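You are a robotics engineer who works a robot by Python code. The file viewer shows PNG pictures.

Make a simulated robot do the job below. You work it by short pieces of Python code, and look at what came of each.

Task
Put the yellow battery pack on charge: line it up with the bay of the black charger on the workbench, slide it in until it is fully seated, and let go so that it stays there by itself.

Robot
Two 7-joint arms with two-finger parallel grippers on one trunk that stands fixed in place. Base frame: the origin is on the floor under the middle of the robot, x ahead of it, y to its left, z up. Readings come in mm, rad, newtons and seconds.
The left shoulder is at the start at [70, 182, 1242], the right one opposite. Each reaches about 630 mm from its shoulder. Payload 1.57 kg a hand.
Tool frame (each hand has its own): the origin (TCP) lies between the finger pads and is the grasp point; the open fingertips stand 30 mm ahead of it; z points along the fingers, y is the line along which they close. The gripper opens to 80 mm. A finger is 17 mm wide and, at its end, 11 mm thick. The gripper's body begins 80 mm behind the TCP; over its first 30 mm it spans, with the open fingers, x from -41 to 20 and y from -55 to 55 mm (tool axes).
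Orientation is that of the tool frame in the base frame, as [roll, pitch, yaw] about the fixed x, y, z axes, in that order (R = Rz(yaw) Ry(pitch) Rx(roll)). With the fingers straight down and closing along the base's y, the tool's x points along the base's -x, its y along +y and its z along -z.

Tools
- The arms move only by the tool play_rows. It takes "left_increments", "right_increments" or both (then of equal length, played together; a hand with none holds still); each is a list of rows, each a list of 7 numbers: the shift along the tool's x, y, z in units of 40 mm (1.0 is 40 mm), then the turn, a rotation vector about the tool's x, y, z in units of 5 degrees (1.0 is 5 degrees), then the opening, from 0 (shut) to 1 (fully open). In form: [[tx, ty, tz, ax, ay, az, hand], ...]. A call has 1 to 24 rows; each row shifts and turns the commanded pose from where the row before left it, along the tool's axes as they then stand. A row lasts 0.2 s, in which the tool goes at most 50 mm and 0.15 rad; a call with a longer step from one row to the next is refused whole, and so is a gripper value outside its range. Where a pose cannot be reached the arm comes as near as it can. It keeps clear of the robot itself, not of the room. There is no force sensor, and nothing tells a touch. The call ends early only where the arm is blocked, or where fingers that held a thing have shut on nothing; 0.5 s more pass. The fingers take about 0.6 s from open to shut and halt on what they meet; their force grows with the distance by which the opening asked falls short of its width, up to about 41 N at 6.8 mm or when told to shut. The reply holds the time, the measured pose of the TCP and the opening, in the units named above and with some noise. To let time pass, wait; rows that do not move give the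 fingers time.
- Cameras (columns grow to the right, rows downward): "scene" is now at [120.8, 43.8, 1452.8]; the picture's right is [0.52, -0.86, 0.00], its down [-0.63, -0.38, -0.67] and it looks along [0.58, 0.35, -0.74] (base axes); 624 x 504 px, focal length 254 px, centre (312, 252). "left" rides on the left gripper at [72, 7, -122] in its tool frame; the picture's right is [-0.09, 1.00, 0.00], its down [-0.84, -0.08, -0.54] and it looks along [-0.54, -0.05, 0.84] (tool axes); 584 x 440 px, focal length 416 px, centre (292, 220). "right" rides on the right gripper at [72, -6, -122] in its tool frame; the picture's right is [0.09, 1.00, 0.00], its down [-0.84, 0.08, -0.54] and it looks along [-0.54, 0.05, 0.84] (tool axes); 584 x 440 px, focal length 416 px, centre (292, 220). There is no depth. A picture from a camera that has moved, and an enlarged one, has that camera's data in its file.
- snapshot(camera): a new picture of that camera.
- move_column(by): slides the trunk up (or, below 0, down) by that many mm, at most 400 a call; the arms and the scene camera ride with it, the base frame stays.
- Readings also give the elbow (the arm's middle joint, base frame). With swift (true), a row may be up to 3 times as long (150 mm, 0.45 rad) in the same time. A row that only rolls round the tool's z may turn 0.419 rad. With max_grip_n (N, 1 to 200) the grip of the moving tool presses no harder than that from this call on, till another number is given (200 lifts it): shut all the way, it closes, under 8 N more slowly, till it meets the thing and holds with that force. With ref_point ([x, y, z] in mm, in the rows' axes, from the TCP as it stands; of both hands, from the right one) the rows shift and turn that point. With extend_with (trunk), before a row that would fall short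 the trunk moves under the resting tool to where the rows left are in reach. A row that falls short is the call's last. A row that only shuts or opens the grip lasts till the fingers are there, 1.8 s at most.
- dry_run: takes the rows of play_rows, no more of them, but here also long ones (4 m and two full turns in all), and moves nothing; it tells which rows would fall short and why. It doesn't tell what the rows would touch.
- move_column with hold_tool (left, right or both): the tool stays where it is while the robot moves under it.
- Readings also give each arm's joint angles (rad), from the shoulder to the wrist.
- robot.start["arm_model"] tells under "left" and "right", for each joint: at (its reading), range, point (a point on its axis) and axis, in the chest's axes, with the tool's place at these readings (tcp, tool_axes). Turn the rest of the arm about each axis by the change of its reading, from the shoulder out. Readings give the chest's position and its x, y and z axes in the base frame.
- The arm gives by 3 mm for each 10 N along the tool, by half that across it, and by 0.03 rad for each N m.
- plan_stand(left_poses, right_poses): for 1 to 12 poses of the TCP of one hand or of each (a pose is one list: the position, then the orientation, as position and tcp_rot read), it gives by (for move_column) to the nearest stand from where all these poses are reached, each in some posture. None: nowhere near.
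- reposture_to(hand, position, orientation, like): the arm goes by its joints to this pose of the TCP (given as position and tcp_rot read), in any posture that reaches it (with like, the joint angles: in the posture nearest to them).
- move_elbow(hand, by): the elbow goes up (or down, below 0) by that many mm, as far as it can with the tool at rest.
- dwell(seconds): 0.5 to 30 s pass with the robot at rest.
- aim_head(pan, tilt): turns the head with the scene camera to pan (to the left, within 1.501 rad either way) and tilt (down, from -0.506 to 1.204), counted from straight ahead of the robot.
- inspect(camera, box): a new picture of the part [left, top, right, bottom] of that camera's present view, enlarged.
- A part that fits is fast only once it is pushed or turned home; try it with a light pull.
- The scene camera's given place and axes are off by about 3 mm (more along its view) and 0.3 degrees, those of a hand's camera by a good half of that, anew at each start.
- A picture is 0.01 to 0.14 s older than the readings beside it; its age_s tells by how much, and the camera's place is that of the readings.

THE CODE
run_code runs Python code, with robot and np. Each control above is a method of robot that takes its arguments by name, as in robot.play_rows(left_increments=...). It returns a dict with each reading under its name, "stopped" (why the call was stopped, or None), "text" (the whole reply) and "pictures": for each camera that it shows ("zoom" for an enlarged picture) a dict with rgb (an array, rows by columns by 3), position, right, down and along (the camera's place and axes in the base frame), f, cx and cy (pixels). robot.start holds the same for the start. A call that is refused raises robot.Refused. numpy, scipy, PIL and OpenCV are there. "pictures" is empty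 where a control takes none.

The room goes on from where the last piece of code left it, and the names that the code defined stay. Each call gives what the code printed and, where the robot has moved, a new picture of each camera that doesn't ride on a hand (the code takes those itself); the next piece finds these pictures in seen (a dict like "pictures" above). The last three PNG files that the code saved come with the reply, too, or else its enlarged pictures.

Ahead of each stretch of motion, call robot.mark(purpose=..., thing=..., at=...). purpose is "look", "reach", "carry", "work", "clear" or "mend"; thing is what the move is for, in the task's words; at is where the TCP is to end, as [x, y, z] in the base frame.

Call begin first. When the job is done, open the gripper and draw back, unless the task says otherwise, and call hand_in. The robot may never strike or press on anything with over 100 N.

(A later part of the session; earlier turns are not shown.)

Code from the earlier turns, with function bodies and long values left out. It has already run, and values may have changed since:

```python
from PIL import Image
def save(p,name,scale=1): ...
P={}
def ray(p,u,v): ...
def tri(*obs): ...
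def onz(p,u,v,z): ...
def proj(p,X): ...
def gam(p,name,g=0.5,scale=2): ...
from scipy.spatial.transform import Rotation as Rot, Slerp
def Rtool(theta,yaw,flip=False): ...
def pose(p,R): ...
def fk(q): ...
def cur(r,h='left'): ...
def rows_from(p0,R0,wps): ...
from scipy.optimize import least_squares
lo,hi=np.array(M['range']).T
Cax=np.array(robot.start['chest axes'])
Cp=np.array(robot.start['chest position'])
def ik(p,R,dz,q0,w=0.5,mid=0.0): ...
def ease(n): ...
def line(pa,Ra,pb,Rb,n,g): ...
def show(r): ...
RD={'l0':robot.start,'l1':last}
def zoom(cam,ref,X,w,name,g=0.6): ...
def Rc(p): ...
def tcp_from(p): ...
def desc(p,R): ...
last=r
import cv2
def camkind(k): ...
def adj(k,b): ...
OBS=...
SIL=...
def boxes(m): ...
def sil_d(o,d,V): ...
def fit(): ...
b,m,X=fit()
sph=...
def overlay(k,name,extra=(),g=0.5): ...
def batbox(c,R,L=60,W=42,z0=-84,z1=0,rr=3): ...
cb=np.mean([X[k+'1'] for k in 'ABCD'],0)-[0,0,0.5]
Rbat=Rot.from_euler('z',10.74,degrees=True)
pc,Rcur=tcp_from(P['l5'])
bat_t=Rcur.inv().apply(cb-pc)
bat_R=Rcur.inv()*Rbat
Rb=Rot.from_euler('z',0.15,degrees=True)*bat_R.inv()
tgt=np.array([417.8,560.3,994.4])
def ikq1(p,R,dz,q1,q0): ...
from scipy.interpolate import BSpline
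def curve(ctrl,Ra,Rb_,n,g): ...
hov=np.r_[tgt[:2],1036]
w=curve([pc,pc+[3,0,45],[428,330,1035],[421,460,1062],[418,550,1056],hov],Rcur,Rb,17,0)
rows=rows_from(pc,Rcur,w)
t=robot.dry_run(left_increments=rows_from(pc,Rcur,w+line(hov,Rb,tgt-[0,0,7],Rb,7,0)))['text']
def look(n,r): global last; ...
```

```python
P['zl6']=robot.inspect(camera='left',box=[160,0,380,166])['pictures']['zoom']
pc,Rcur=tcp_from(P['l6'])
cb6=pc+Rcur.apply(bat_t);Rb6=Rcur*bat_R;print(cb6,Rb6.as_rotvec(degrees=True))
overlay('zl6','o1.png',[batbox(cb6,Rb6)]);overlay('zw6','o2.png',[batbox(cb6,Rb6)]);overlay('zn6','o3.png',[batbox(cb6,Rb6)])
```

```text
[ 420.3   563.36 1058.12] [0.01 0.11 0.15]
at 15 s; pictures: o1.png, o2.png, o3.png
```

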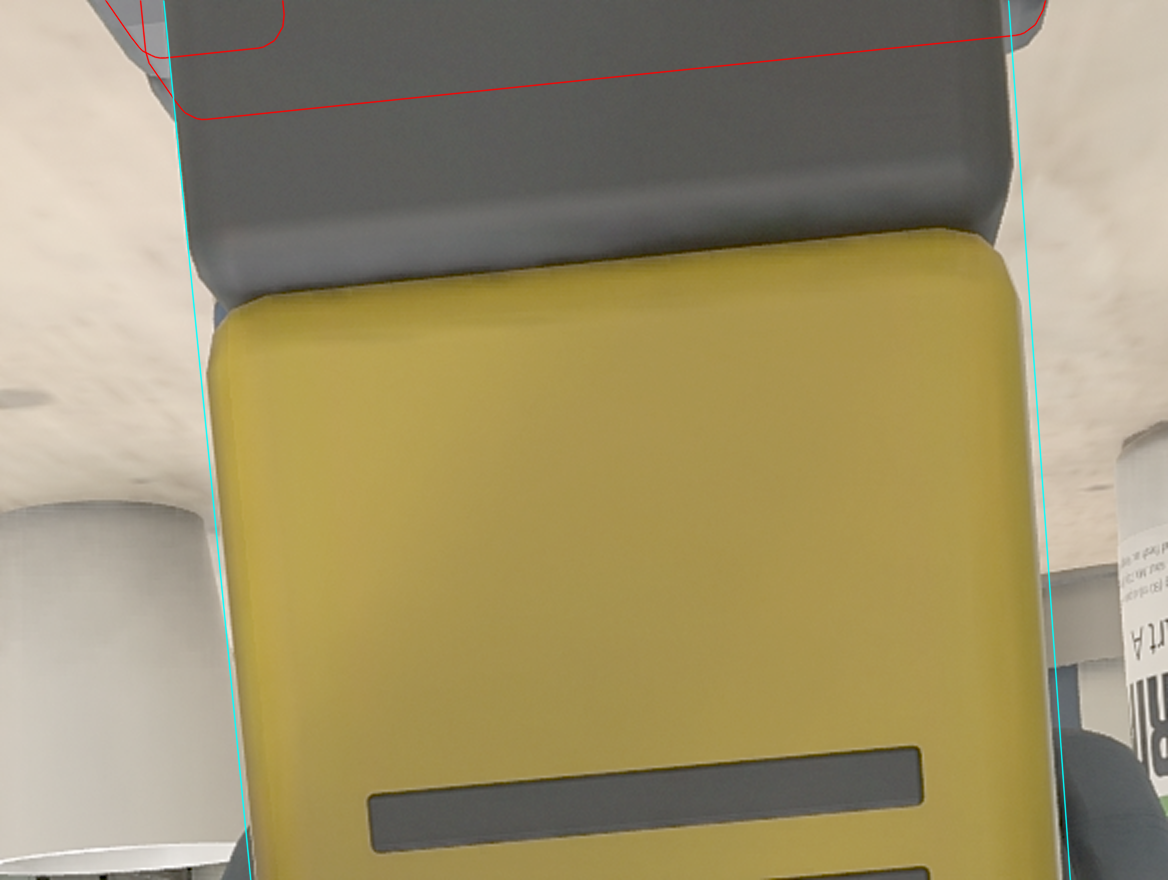

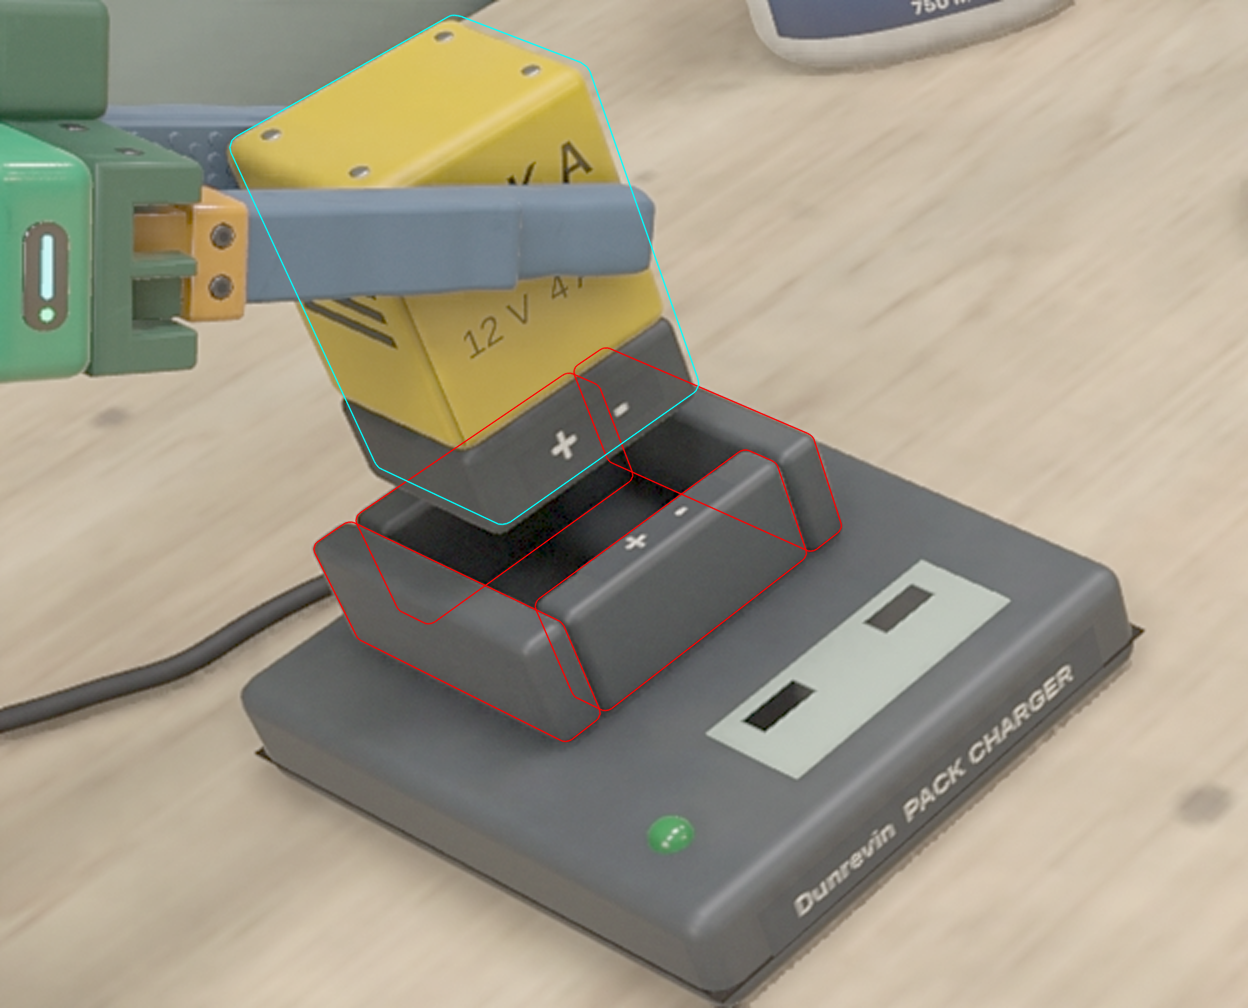

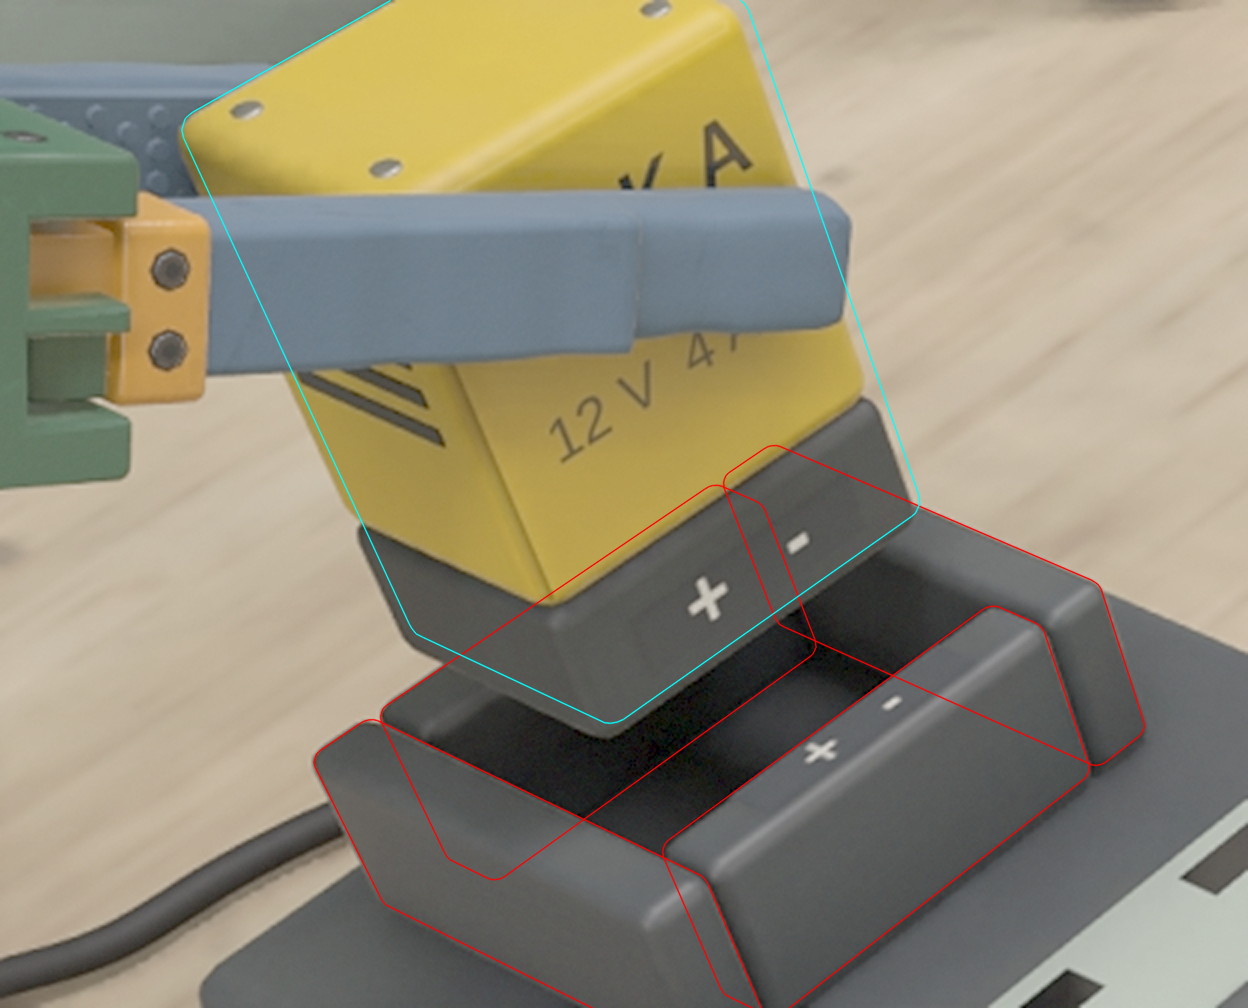

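```python
loc={k:Rbat.inv().apply(X[k+'1']-cb) for k in 'ABCD'}
def batpos(k,uv,y,R):
    p=adj(k,b)
    s=least_squares(lambda x:np.concatenate([proj(p,R.apply(loc[n])+[x[0],y,x[1]])*2-uv[n] for n in uv]),[420,1050]);return np.array([s.x[0],y,s.x[1]]),s.fun
c6,e=batpos('zw6',dict(A=(444,37),B=(530,71),C=(359,172),D=(270,135)),563.4,Rb6);print(c6,e)
dxy=np.clip(m[:2]-c6[:2],-3,3);print(dxy)
w=[(pc+np.r_[dxy*s,-dz],Rcur,0) for s,dz in ((0.6,1.5),(1,4),(1,7),(1,10),(1,13),(1,16),(1,18))]
robot.mark(purpose='work',thing='yellow battery pack into the bay of the charger',at=[float(v) for v in np.r_[pc[:2]+dxy,996]])
look(7,robot.play_rows(left_increments=rows_from(pc,Rcur,w)))
```

```text
[ 418.72  563.4  1057.67] [-0.72 -0.35  0.77 -0.85 -0.55  0.33  0.55  0.85]
[ 0.06 -2.38]
{'stopped': None, 'clock': 16.8, 'left_position': [420.8, 561.2, 1018.6], 'left_tcp_rot': [3.138, 1.079, -3.141], 'left_grip_width': 41.9, 'left_joint angles': [0.384, 1.384, -0.208, 0.707, -0.878, 0.901, 1.976], 'left_elbow': [110.0, 397.1, 1127.8], 'chest position': [3.9, 4.5, 1162.7]}
lean 61.82234417536799 yaw 0.21540523663745573 roll 0.09720139759124995
[ 418.36  560.8  1018.44] lean 61.82 yaw 0.21 roll 0.10
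at 17 s; pictures: scene, l7.png, zw7.png, zn7.png
```

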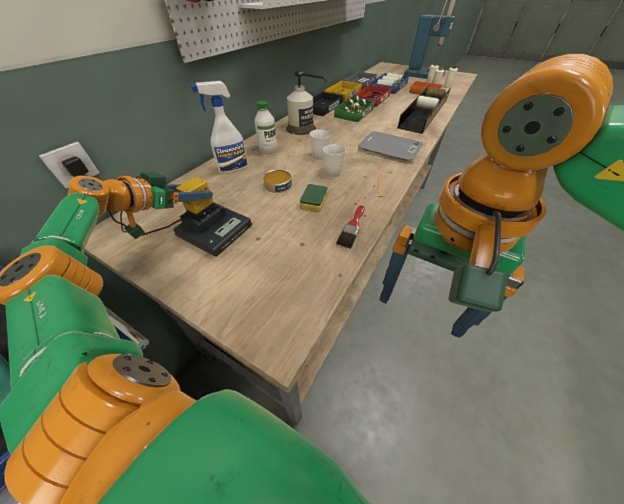

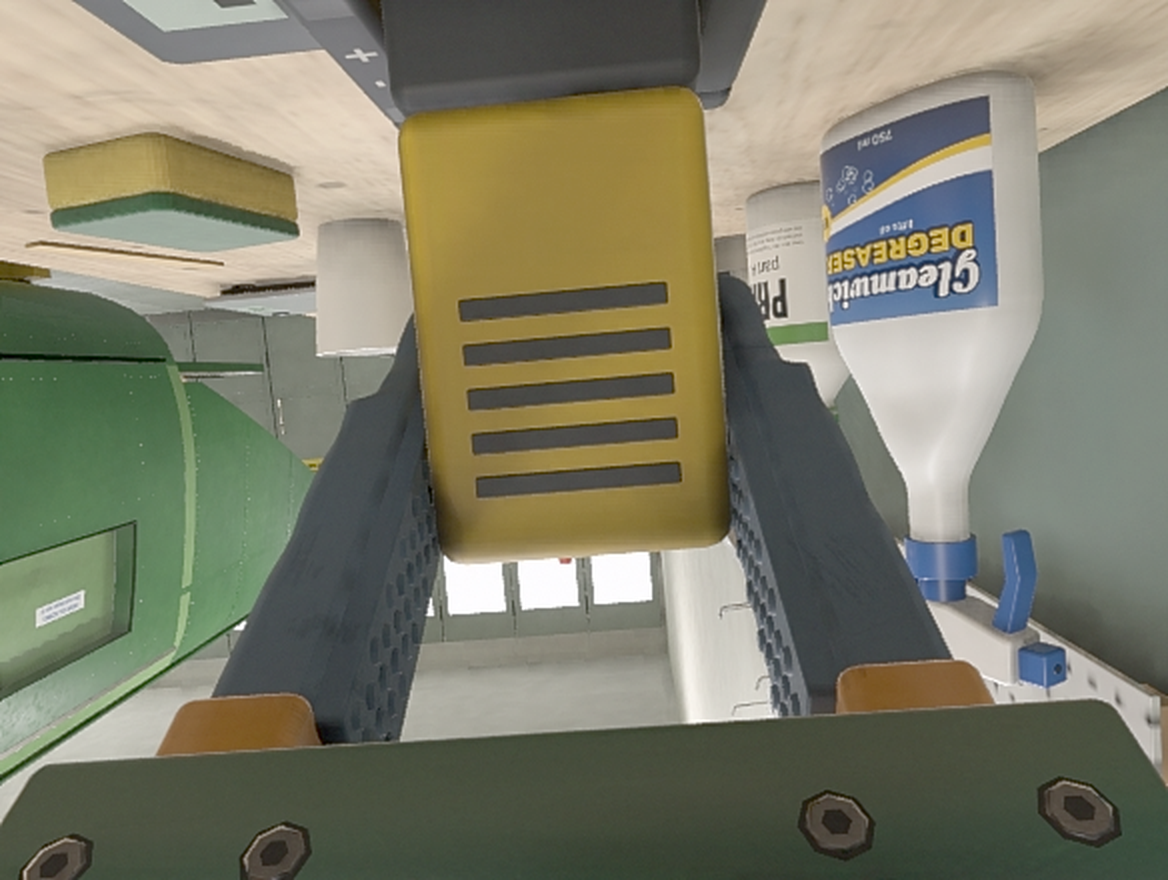

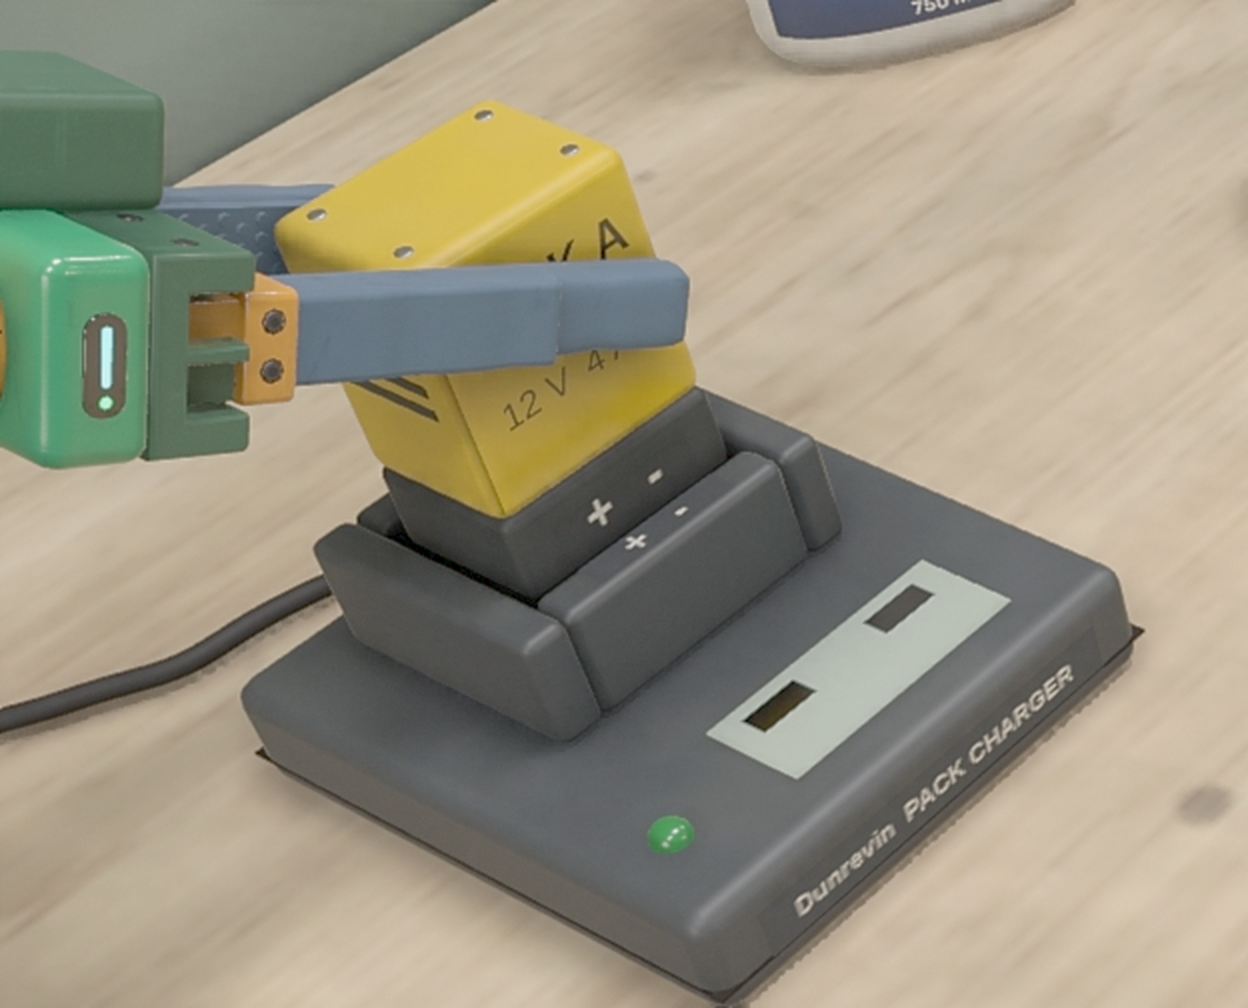

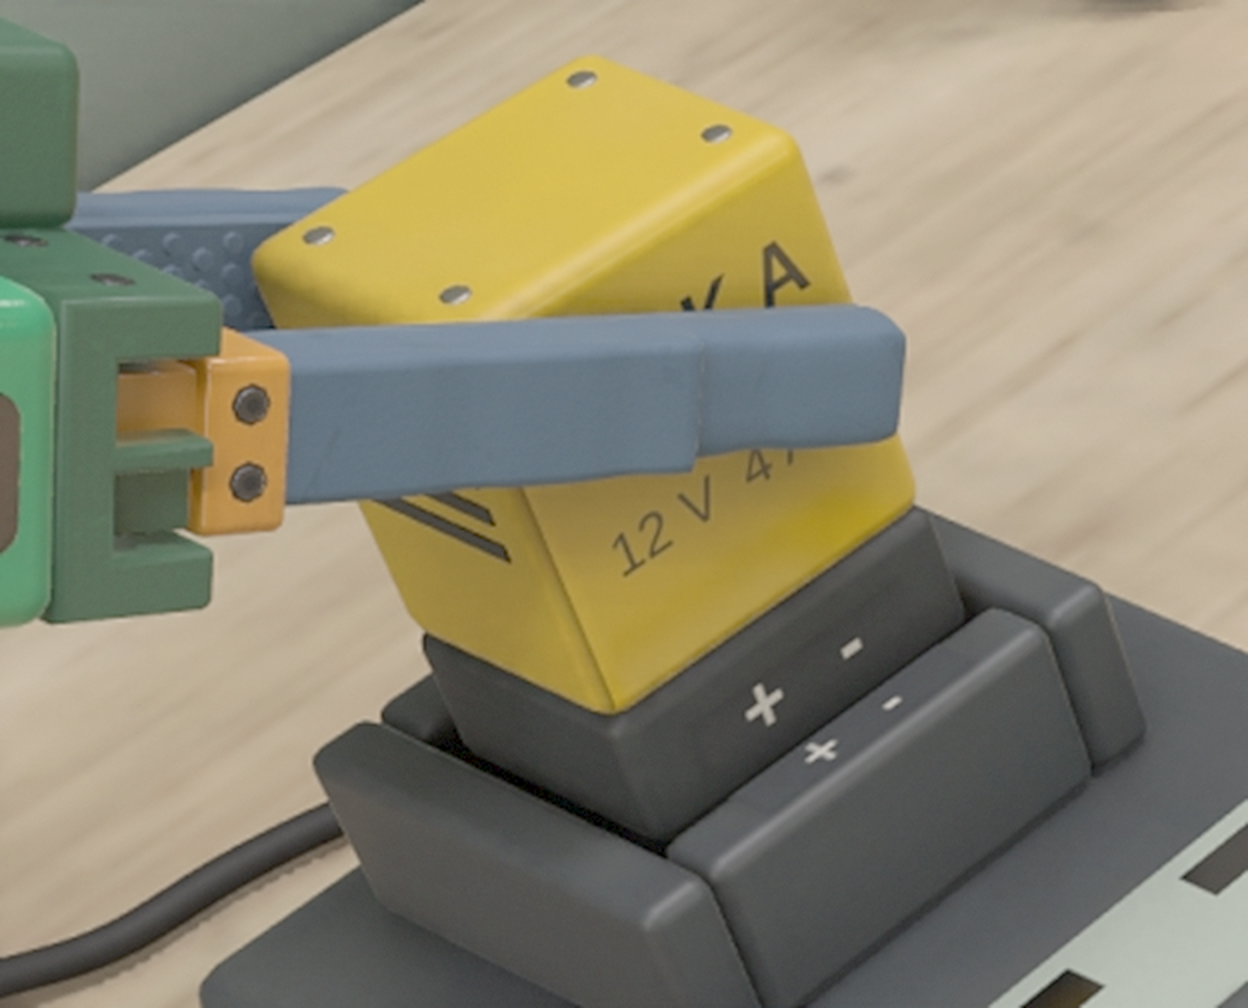

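```python
pc,Rcur=tcp_from(P['l7'])
c7,e=batpos('zn7',dict(A=(582,79),B=(716,133),C=(455,295),D=(318,236)),561.4,Rcur*bat_R);print(c7,e)
w=[(pc+[0,0,-dz],Rcur,0) for dz in (3,7,11,15,19,22,24.5,26.5,28,28)]
rows=rows_from(pc,Rcur,w);t=robot.dry_run(left_increments=rows)['text'];print(t)
if 'every row' in t:
    robot.mark(purpose='work',thing='yellow battery pack into the bay of the charger',at=[float(pc[0]),float(pc[1]),994.5])
    look(8,robot.play_rows(left_increments=rows))
```

```text
[ 419.73  561.4  1039.1 ] [-0.86 -0.04  0.83 -0.99 -0.3  -0.14  0.35  1.17]
every row is in reach
{'stopped': None, 'clock': 19.1, 'left_position': [417.7, 559.2, 994.3], 'left_tcp_rot': [3.137, 1.084, 3.142], 'left_grip_width': 41.9, 'left_joint angles': [0.4, 1.311, -0.206, 0.637, -0.876, 0.899, 1.888], 'left_elbow': [115.2, 394.2, 1113.2], 'chest position': [2.7, 2.1, 1162.5]}
lean 62.10894481107307 yaw 0.25591191476470393 roll 0.123095548916276
[418.64 557.75 994.57] lean 61.99 yaw 0.19 roll 0.14
at 19 s; pictures: scene, l8.png, zw8.png, zn8.png
```

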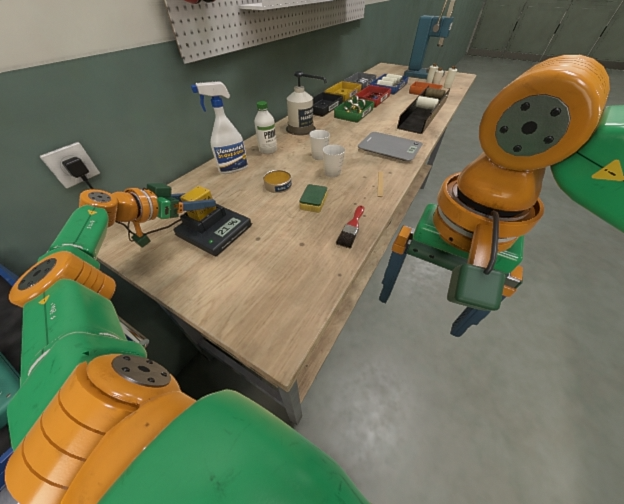

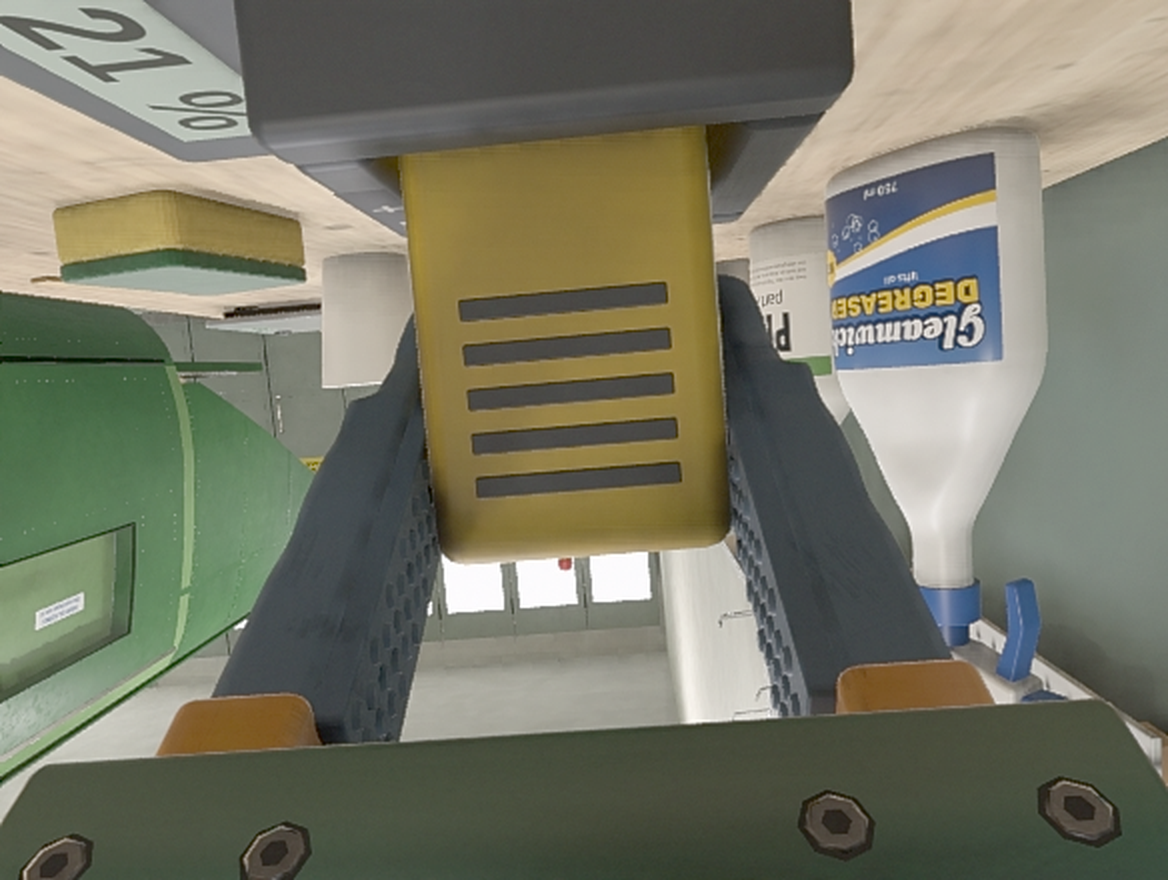

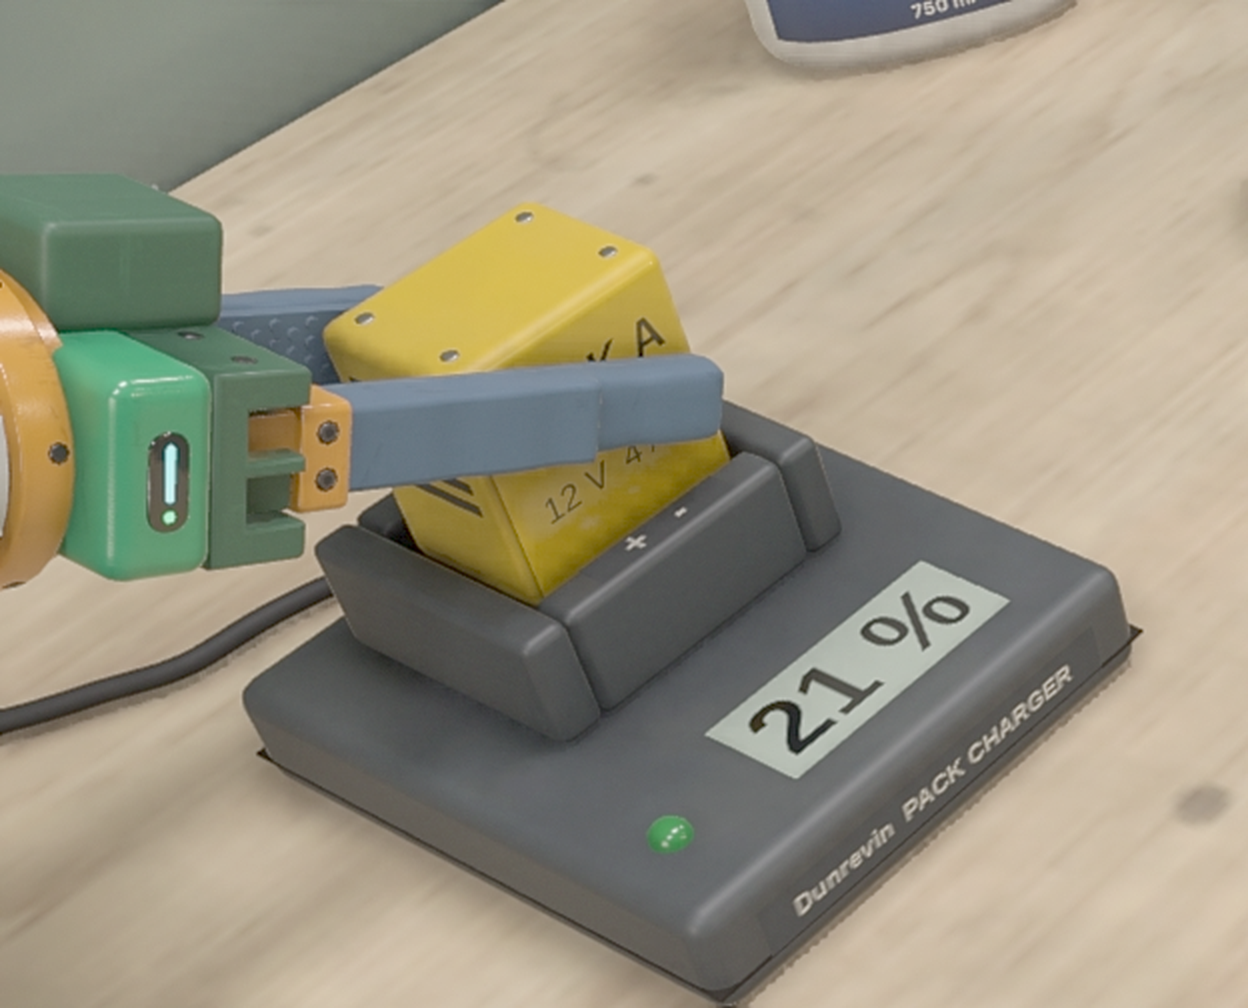

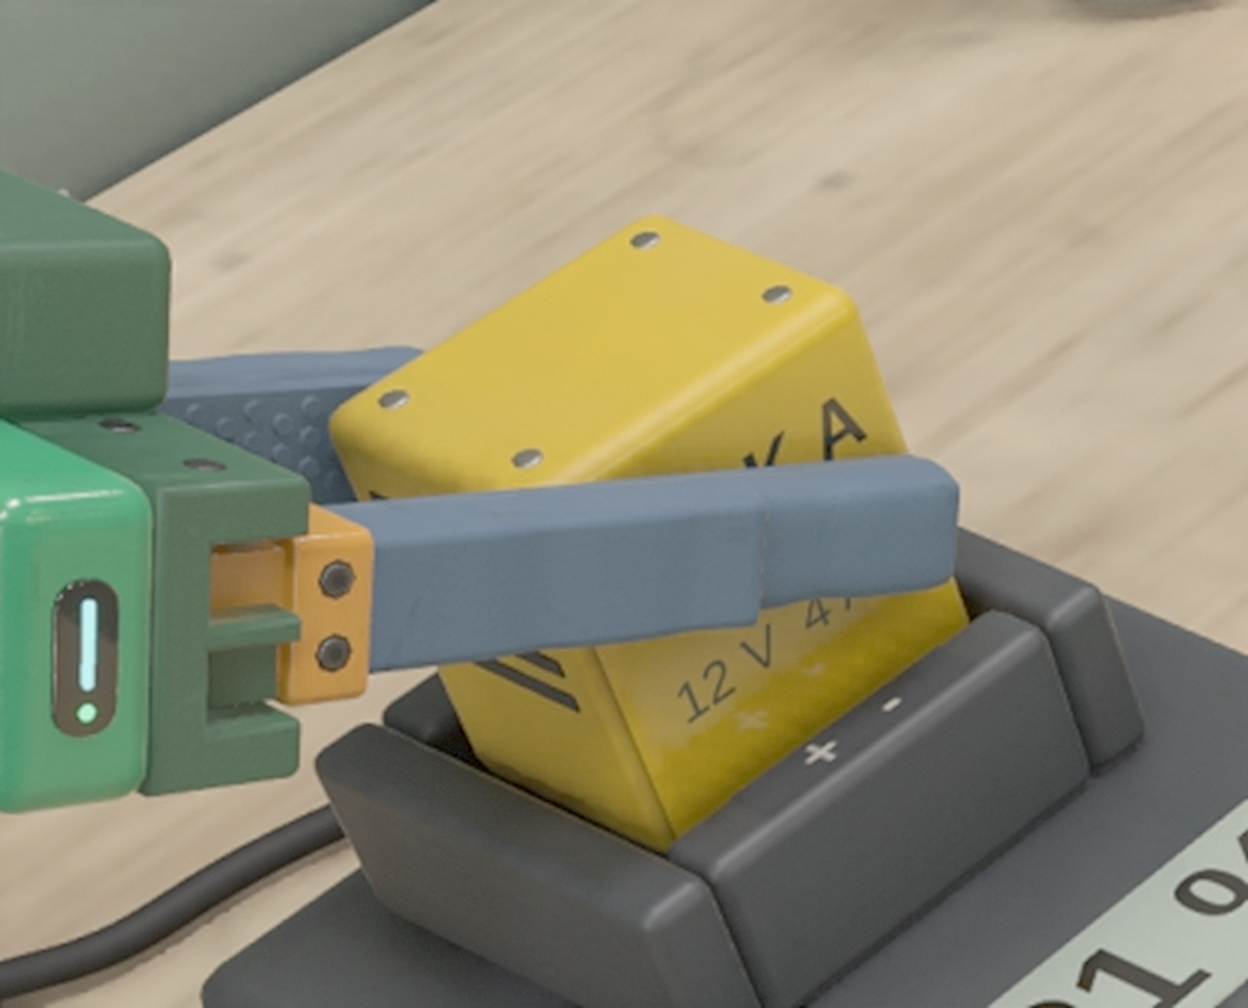

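```python
pc,Rcur=tcp_from(P['l8'])
w=[(pc+[0,0,dz],Rcur,0) for dz in (2.5,5,6.5)]
robot.mark(purpose='work',thing='yellow battery pack, light pull to check its seat',at=[float(pc[0]),float(pc[1]),996.5])
look(9,robot.play_rows(left_increments=rows_from(pc,Rcur,w)))
```

```text
{'stopped': None, 'clock': 20.3, 'left_position': [419.1, 560.3, 996.7], 'left_tcp_rot': [3.136, 1.078, 3.139], 'left_grip_width': 41.9, 'left_joint angles': [0.38, 1.328, -0.204, 0.661, -0.869, 0.892, 1.906], 'left_elbow': [112.8, 393.6, 1116.8], 'chest position': [3.8, 3.9, 1162.5]}
lean 61.76533147436727 yaw 0.13376046873629016 roll 0.1515946203074402
[417.24 558.99 997.84] lean 61.87 yaw 0.04 roll 0.16
at 20 s; pictures: scene, l9.png, zw9.png, zn9.png
```

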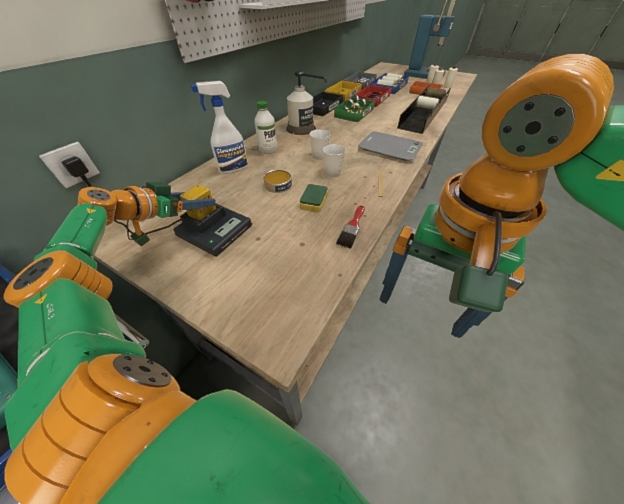

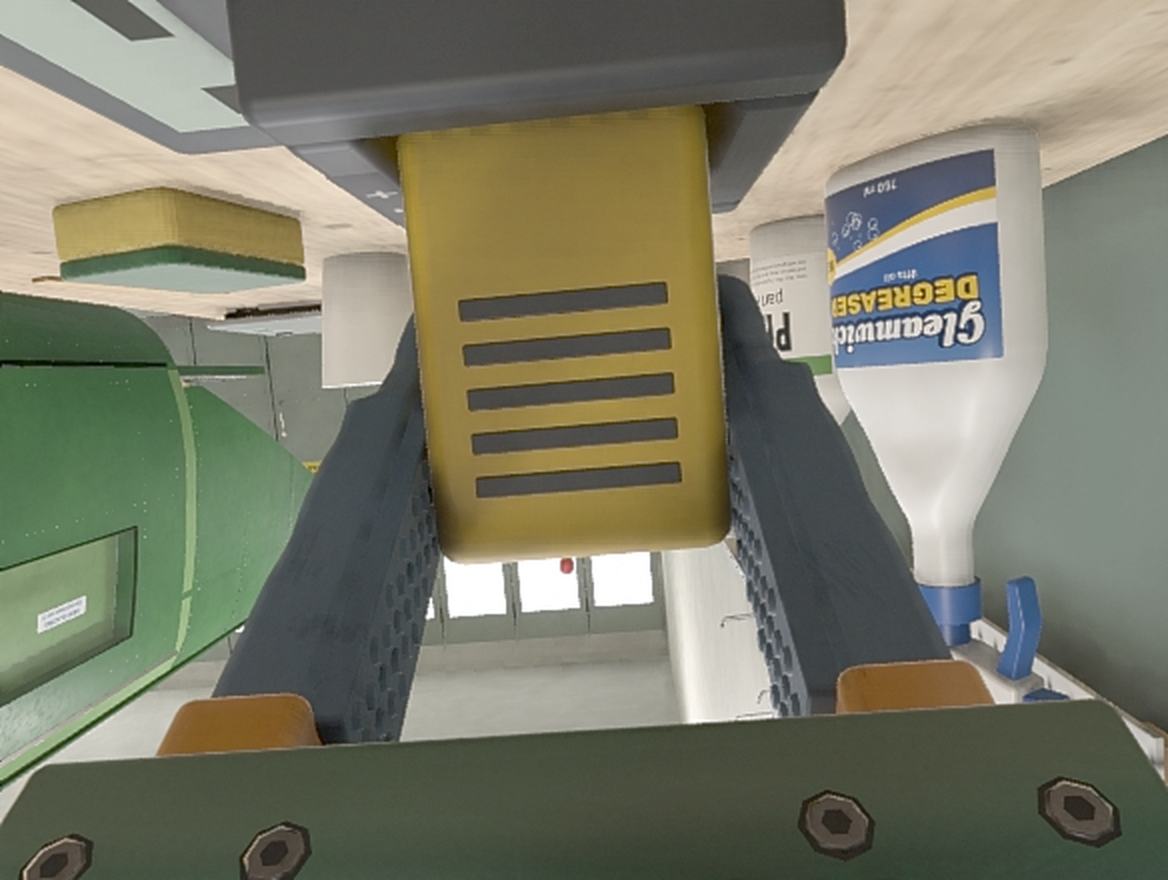

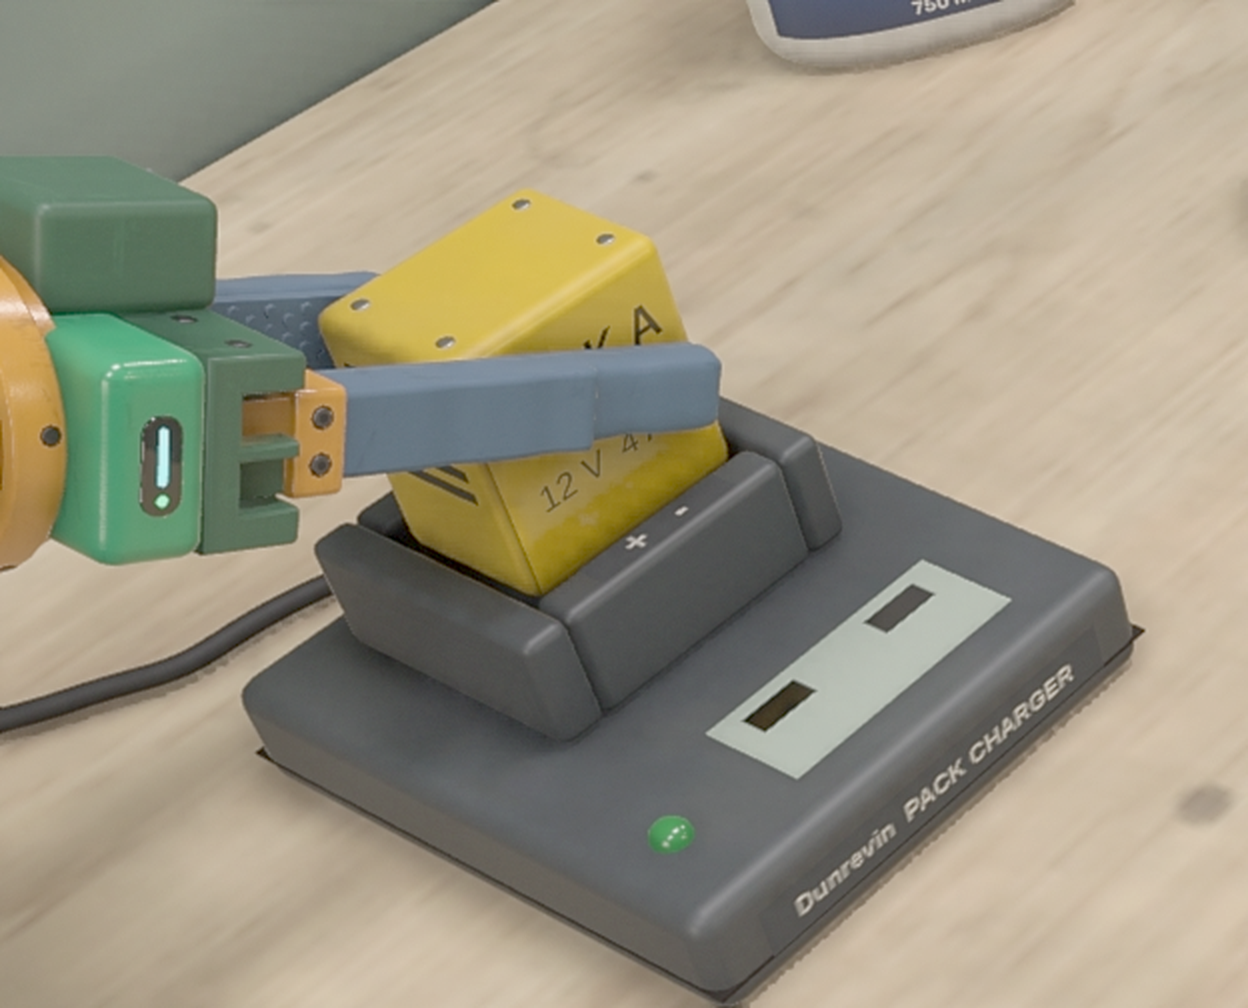

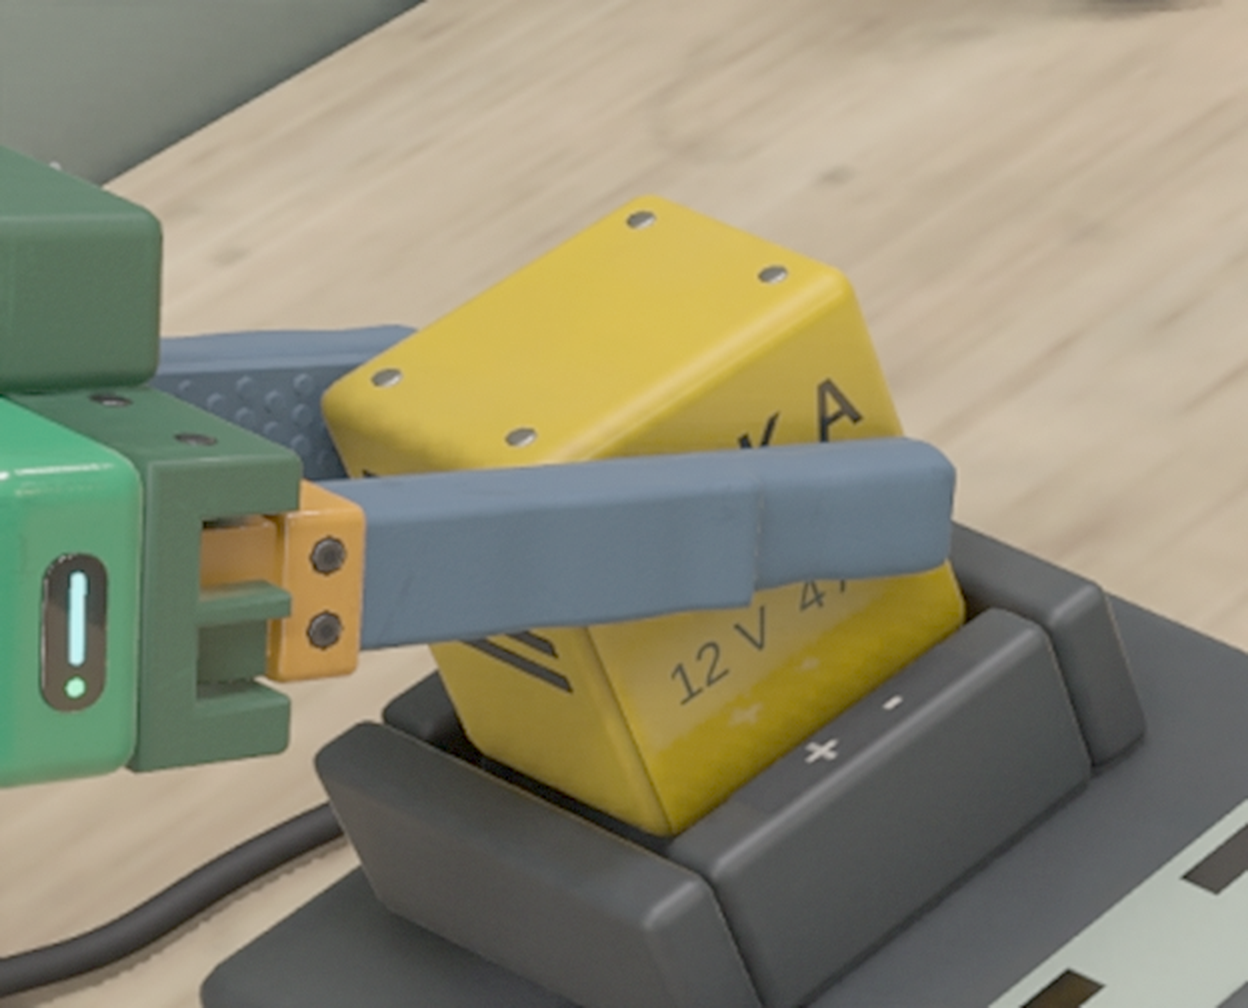

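```python
for n,uv in ((8,dict(A=(645,240),B=(777,294),C=(527,458),D=(394,399))),(9,dict(A=(641,219),B=(773,274),C=(520,437),D=(386,378)))):
    p_,R_=tcp_from(P['l%d'%n]);c=p_+R_.apply(bat_t);print(n,c,batpos('zn%d'%n,uv,c[1],R_*bat_R)[0],batpos('zn%d'%n,uv,560.5,R_*bat_R)[0])
    overlay('l%d'%n,'o%d.png'%n,[batbox(c,R_*bat_R,z0=-84.5)])
print(cb,m)
```

```text
8 [ 419.72  558.57 1014.61] [ 418.42  558.57 1015.85] [ 419.53  560.5  1014.5 ]
9 [ 418.36  559.8  1017.89] [ 419.37  559.8  1017.67] [ 419.77  560.5  1017.18]
[421.33 260.78 984.49] [418.79 561.02   0.26  65.14  46.29  11.79 959.71 930.35   2.34]
at 20 s; pictures: o8.png, o9.png
```

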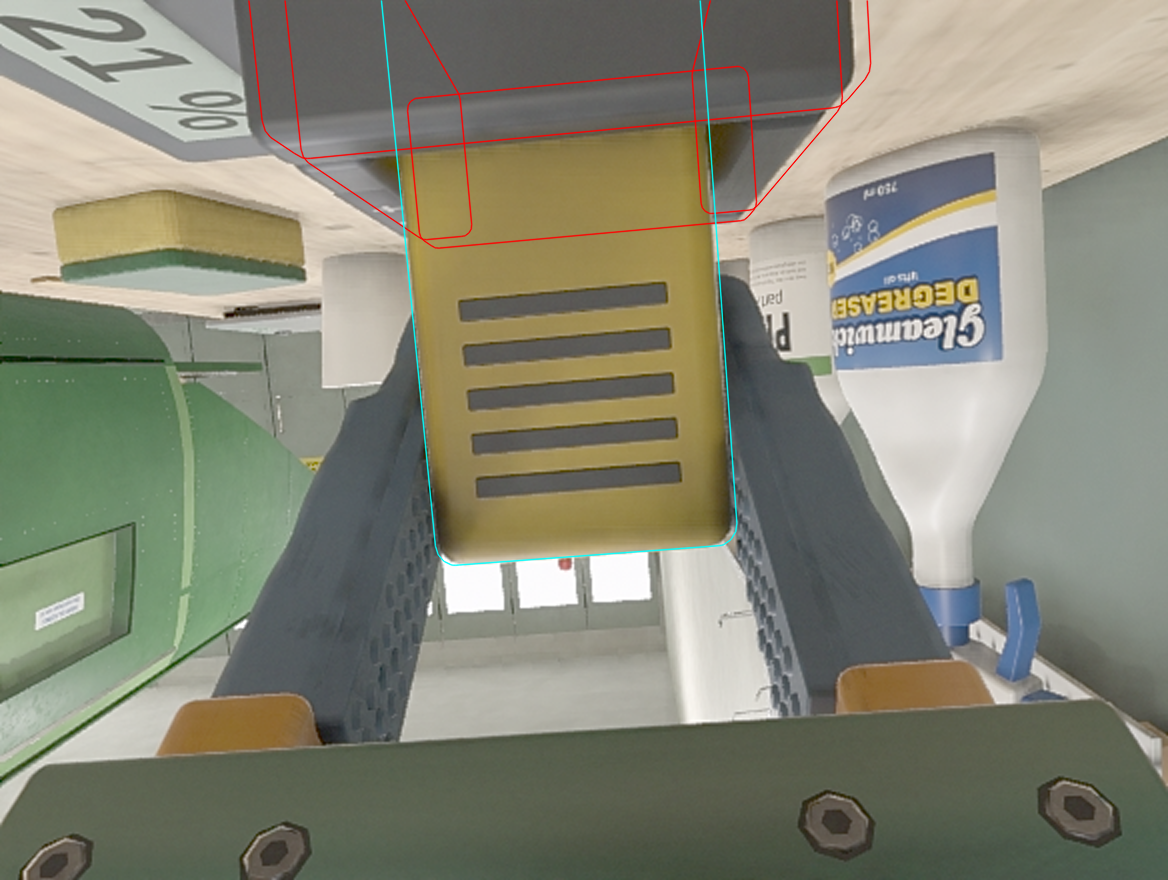

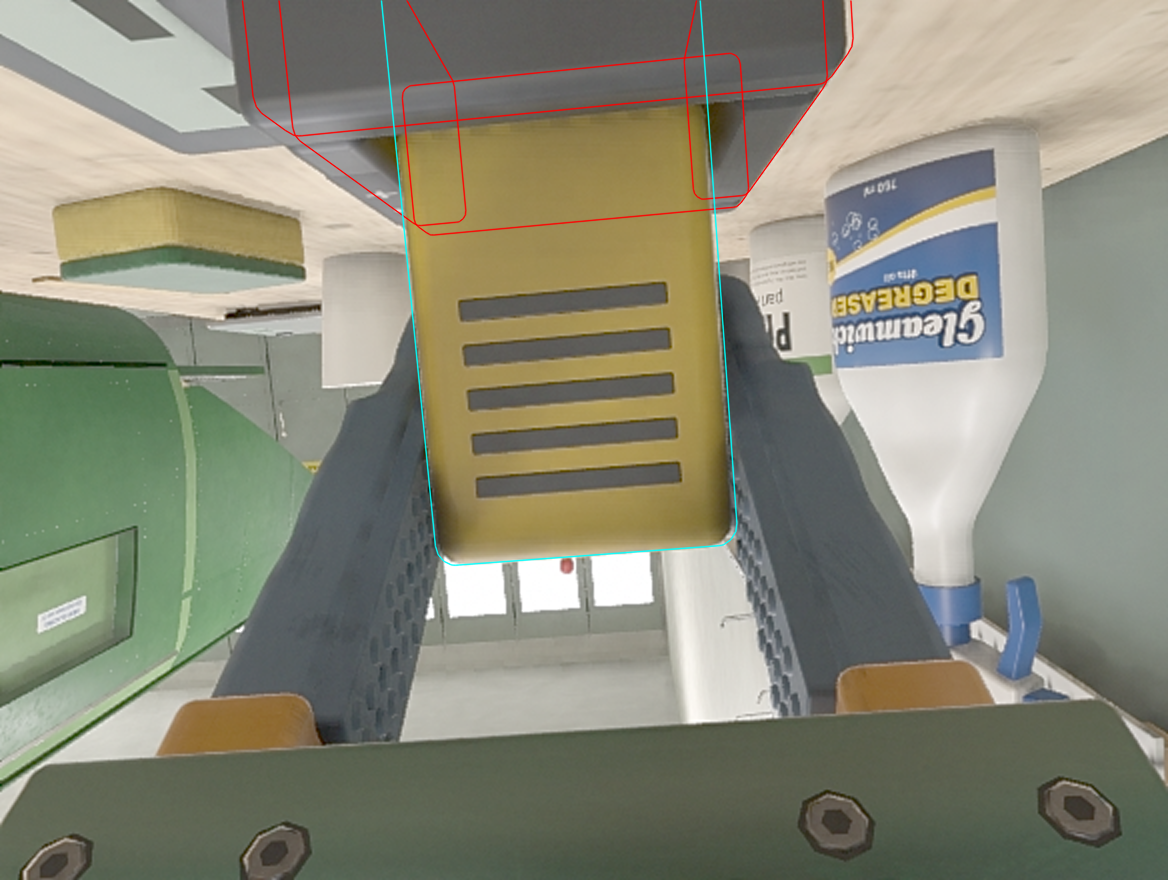

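```python
pc,Rcur=tcp_from(P['l9'])
w=[(pc+d,Rcur,0) for d in ([0,0,-2.7],[0.4,0.5,-6],[0.8,1.1,-9],[1.2,1.6,-11.5],[1.5,2,-13.5],[1.5,2,-13.5])]
rows=rows_from(pc,Rcur,w);t=robot.dry_run(left_increments=rows)['text'];print(t)
if 'every row' in t:
    robot.mark(purpose='work',thing='yellow battery pack, press home in the bay',at=[418.,560.,994.5])
    look(10,robot.play_rows(left_increments=rows))
```

```text
every row is in reach
{'stopped': None, 'clock': 21.6, 'left_position': [419.0, 558.0, 993.8], 'left_tcp_rot': [3.135, 1.086, 3.136], 'left_grip_width': 41.9, 'left_joint angles': [0.56, 1.267, -0.267, 0.525, -0.951, 0.953, 1.852], 'left_elbow': [127.1, 390.1, 1114.4], 'chest position': [0.1, -1.6, 1161.1]}
lean 62.22387238244743 yaw 0.013770818375136178 roll 0.17603239219849007
[419.13 558.23 994.86] lean 62.15 yaw 0.22 roll 0.14
at 22 s; pictures: scene, l10.png, zw10.png, zn10.png
```

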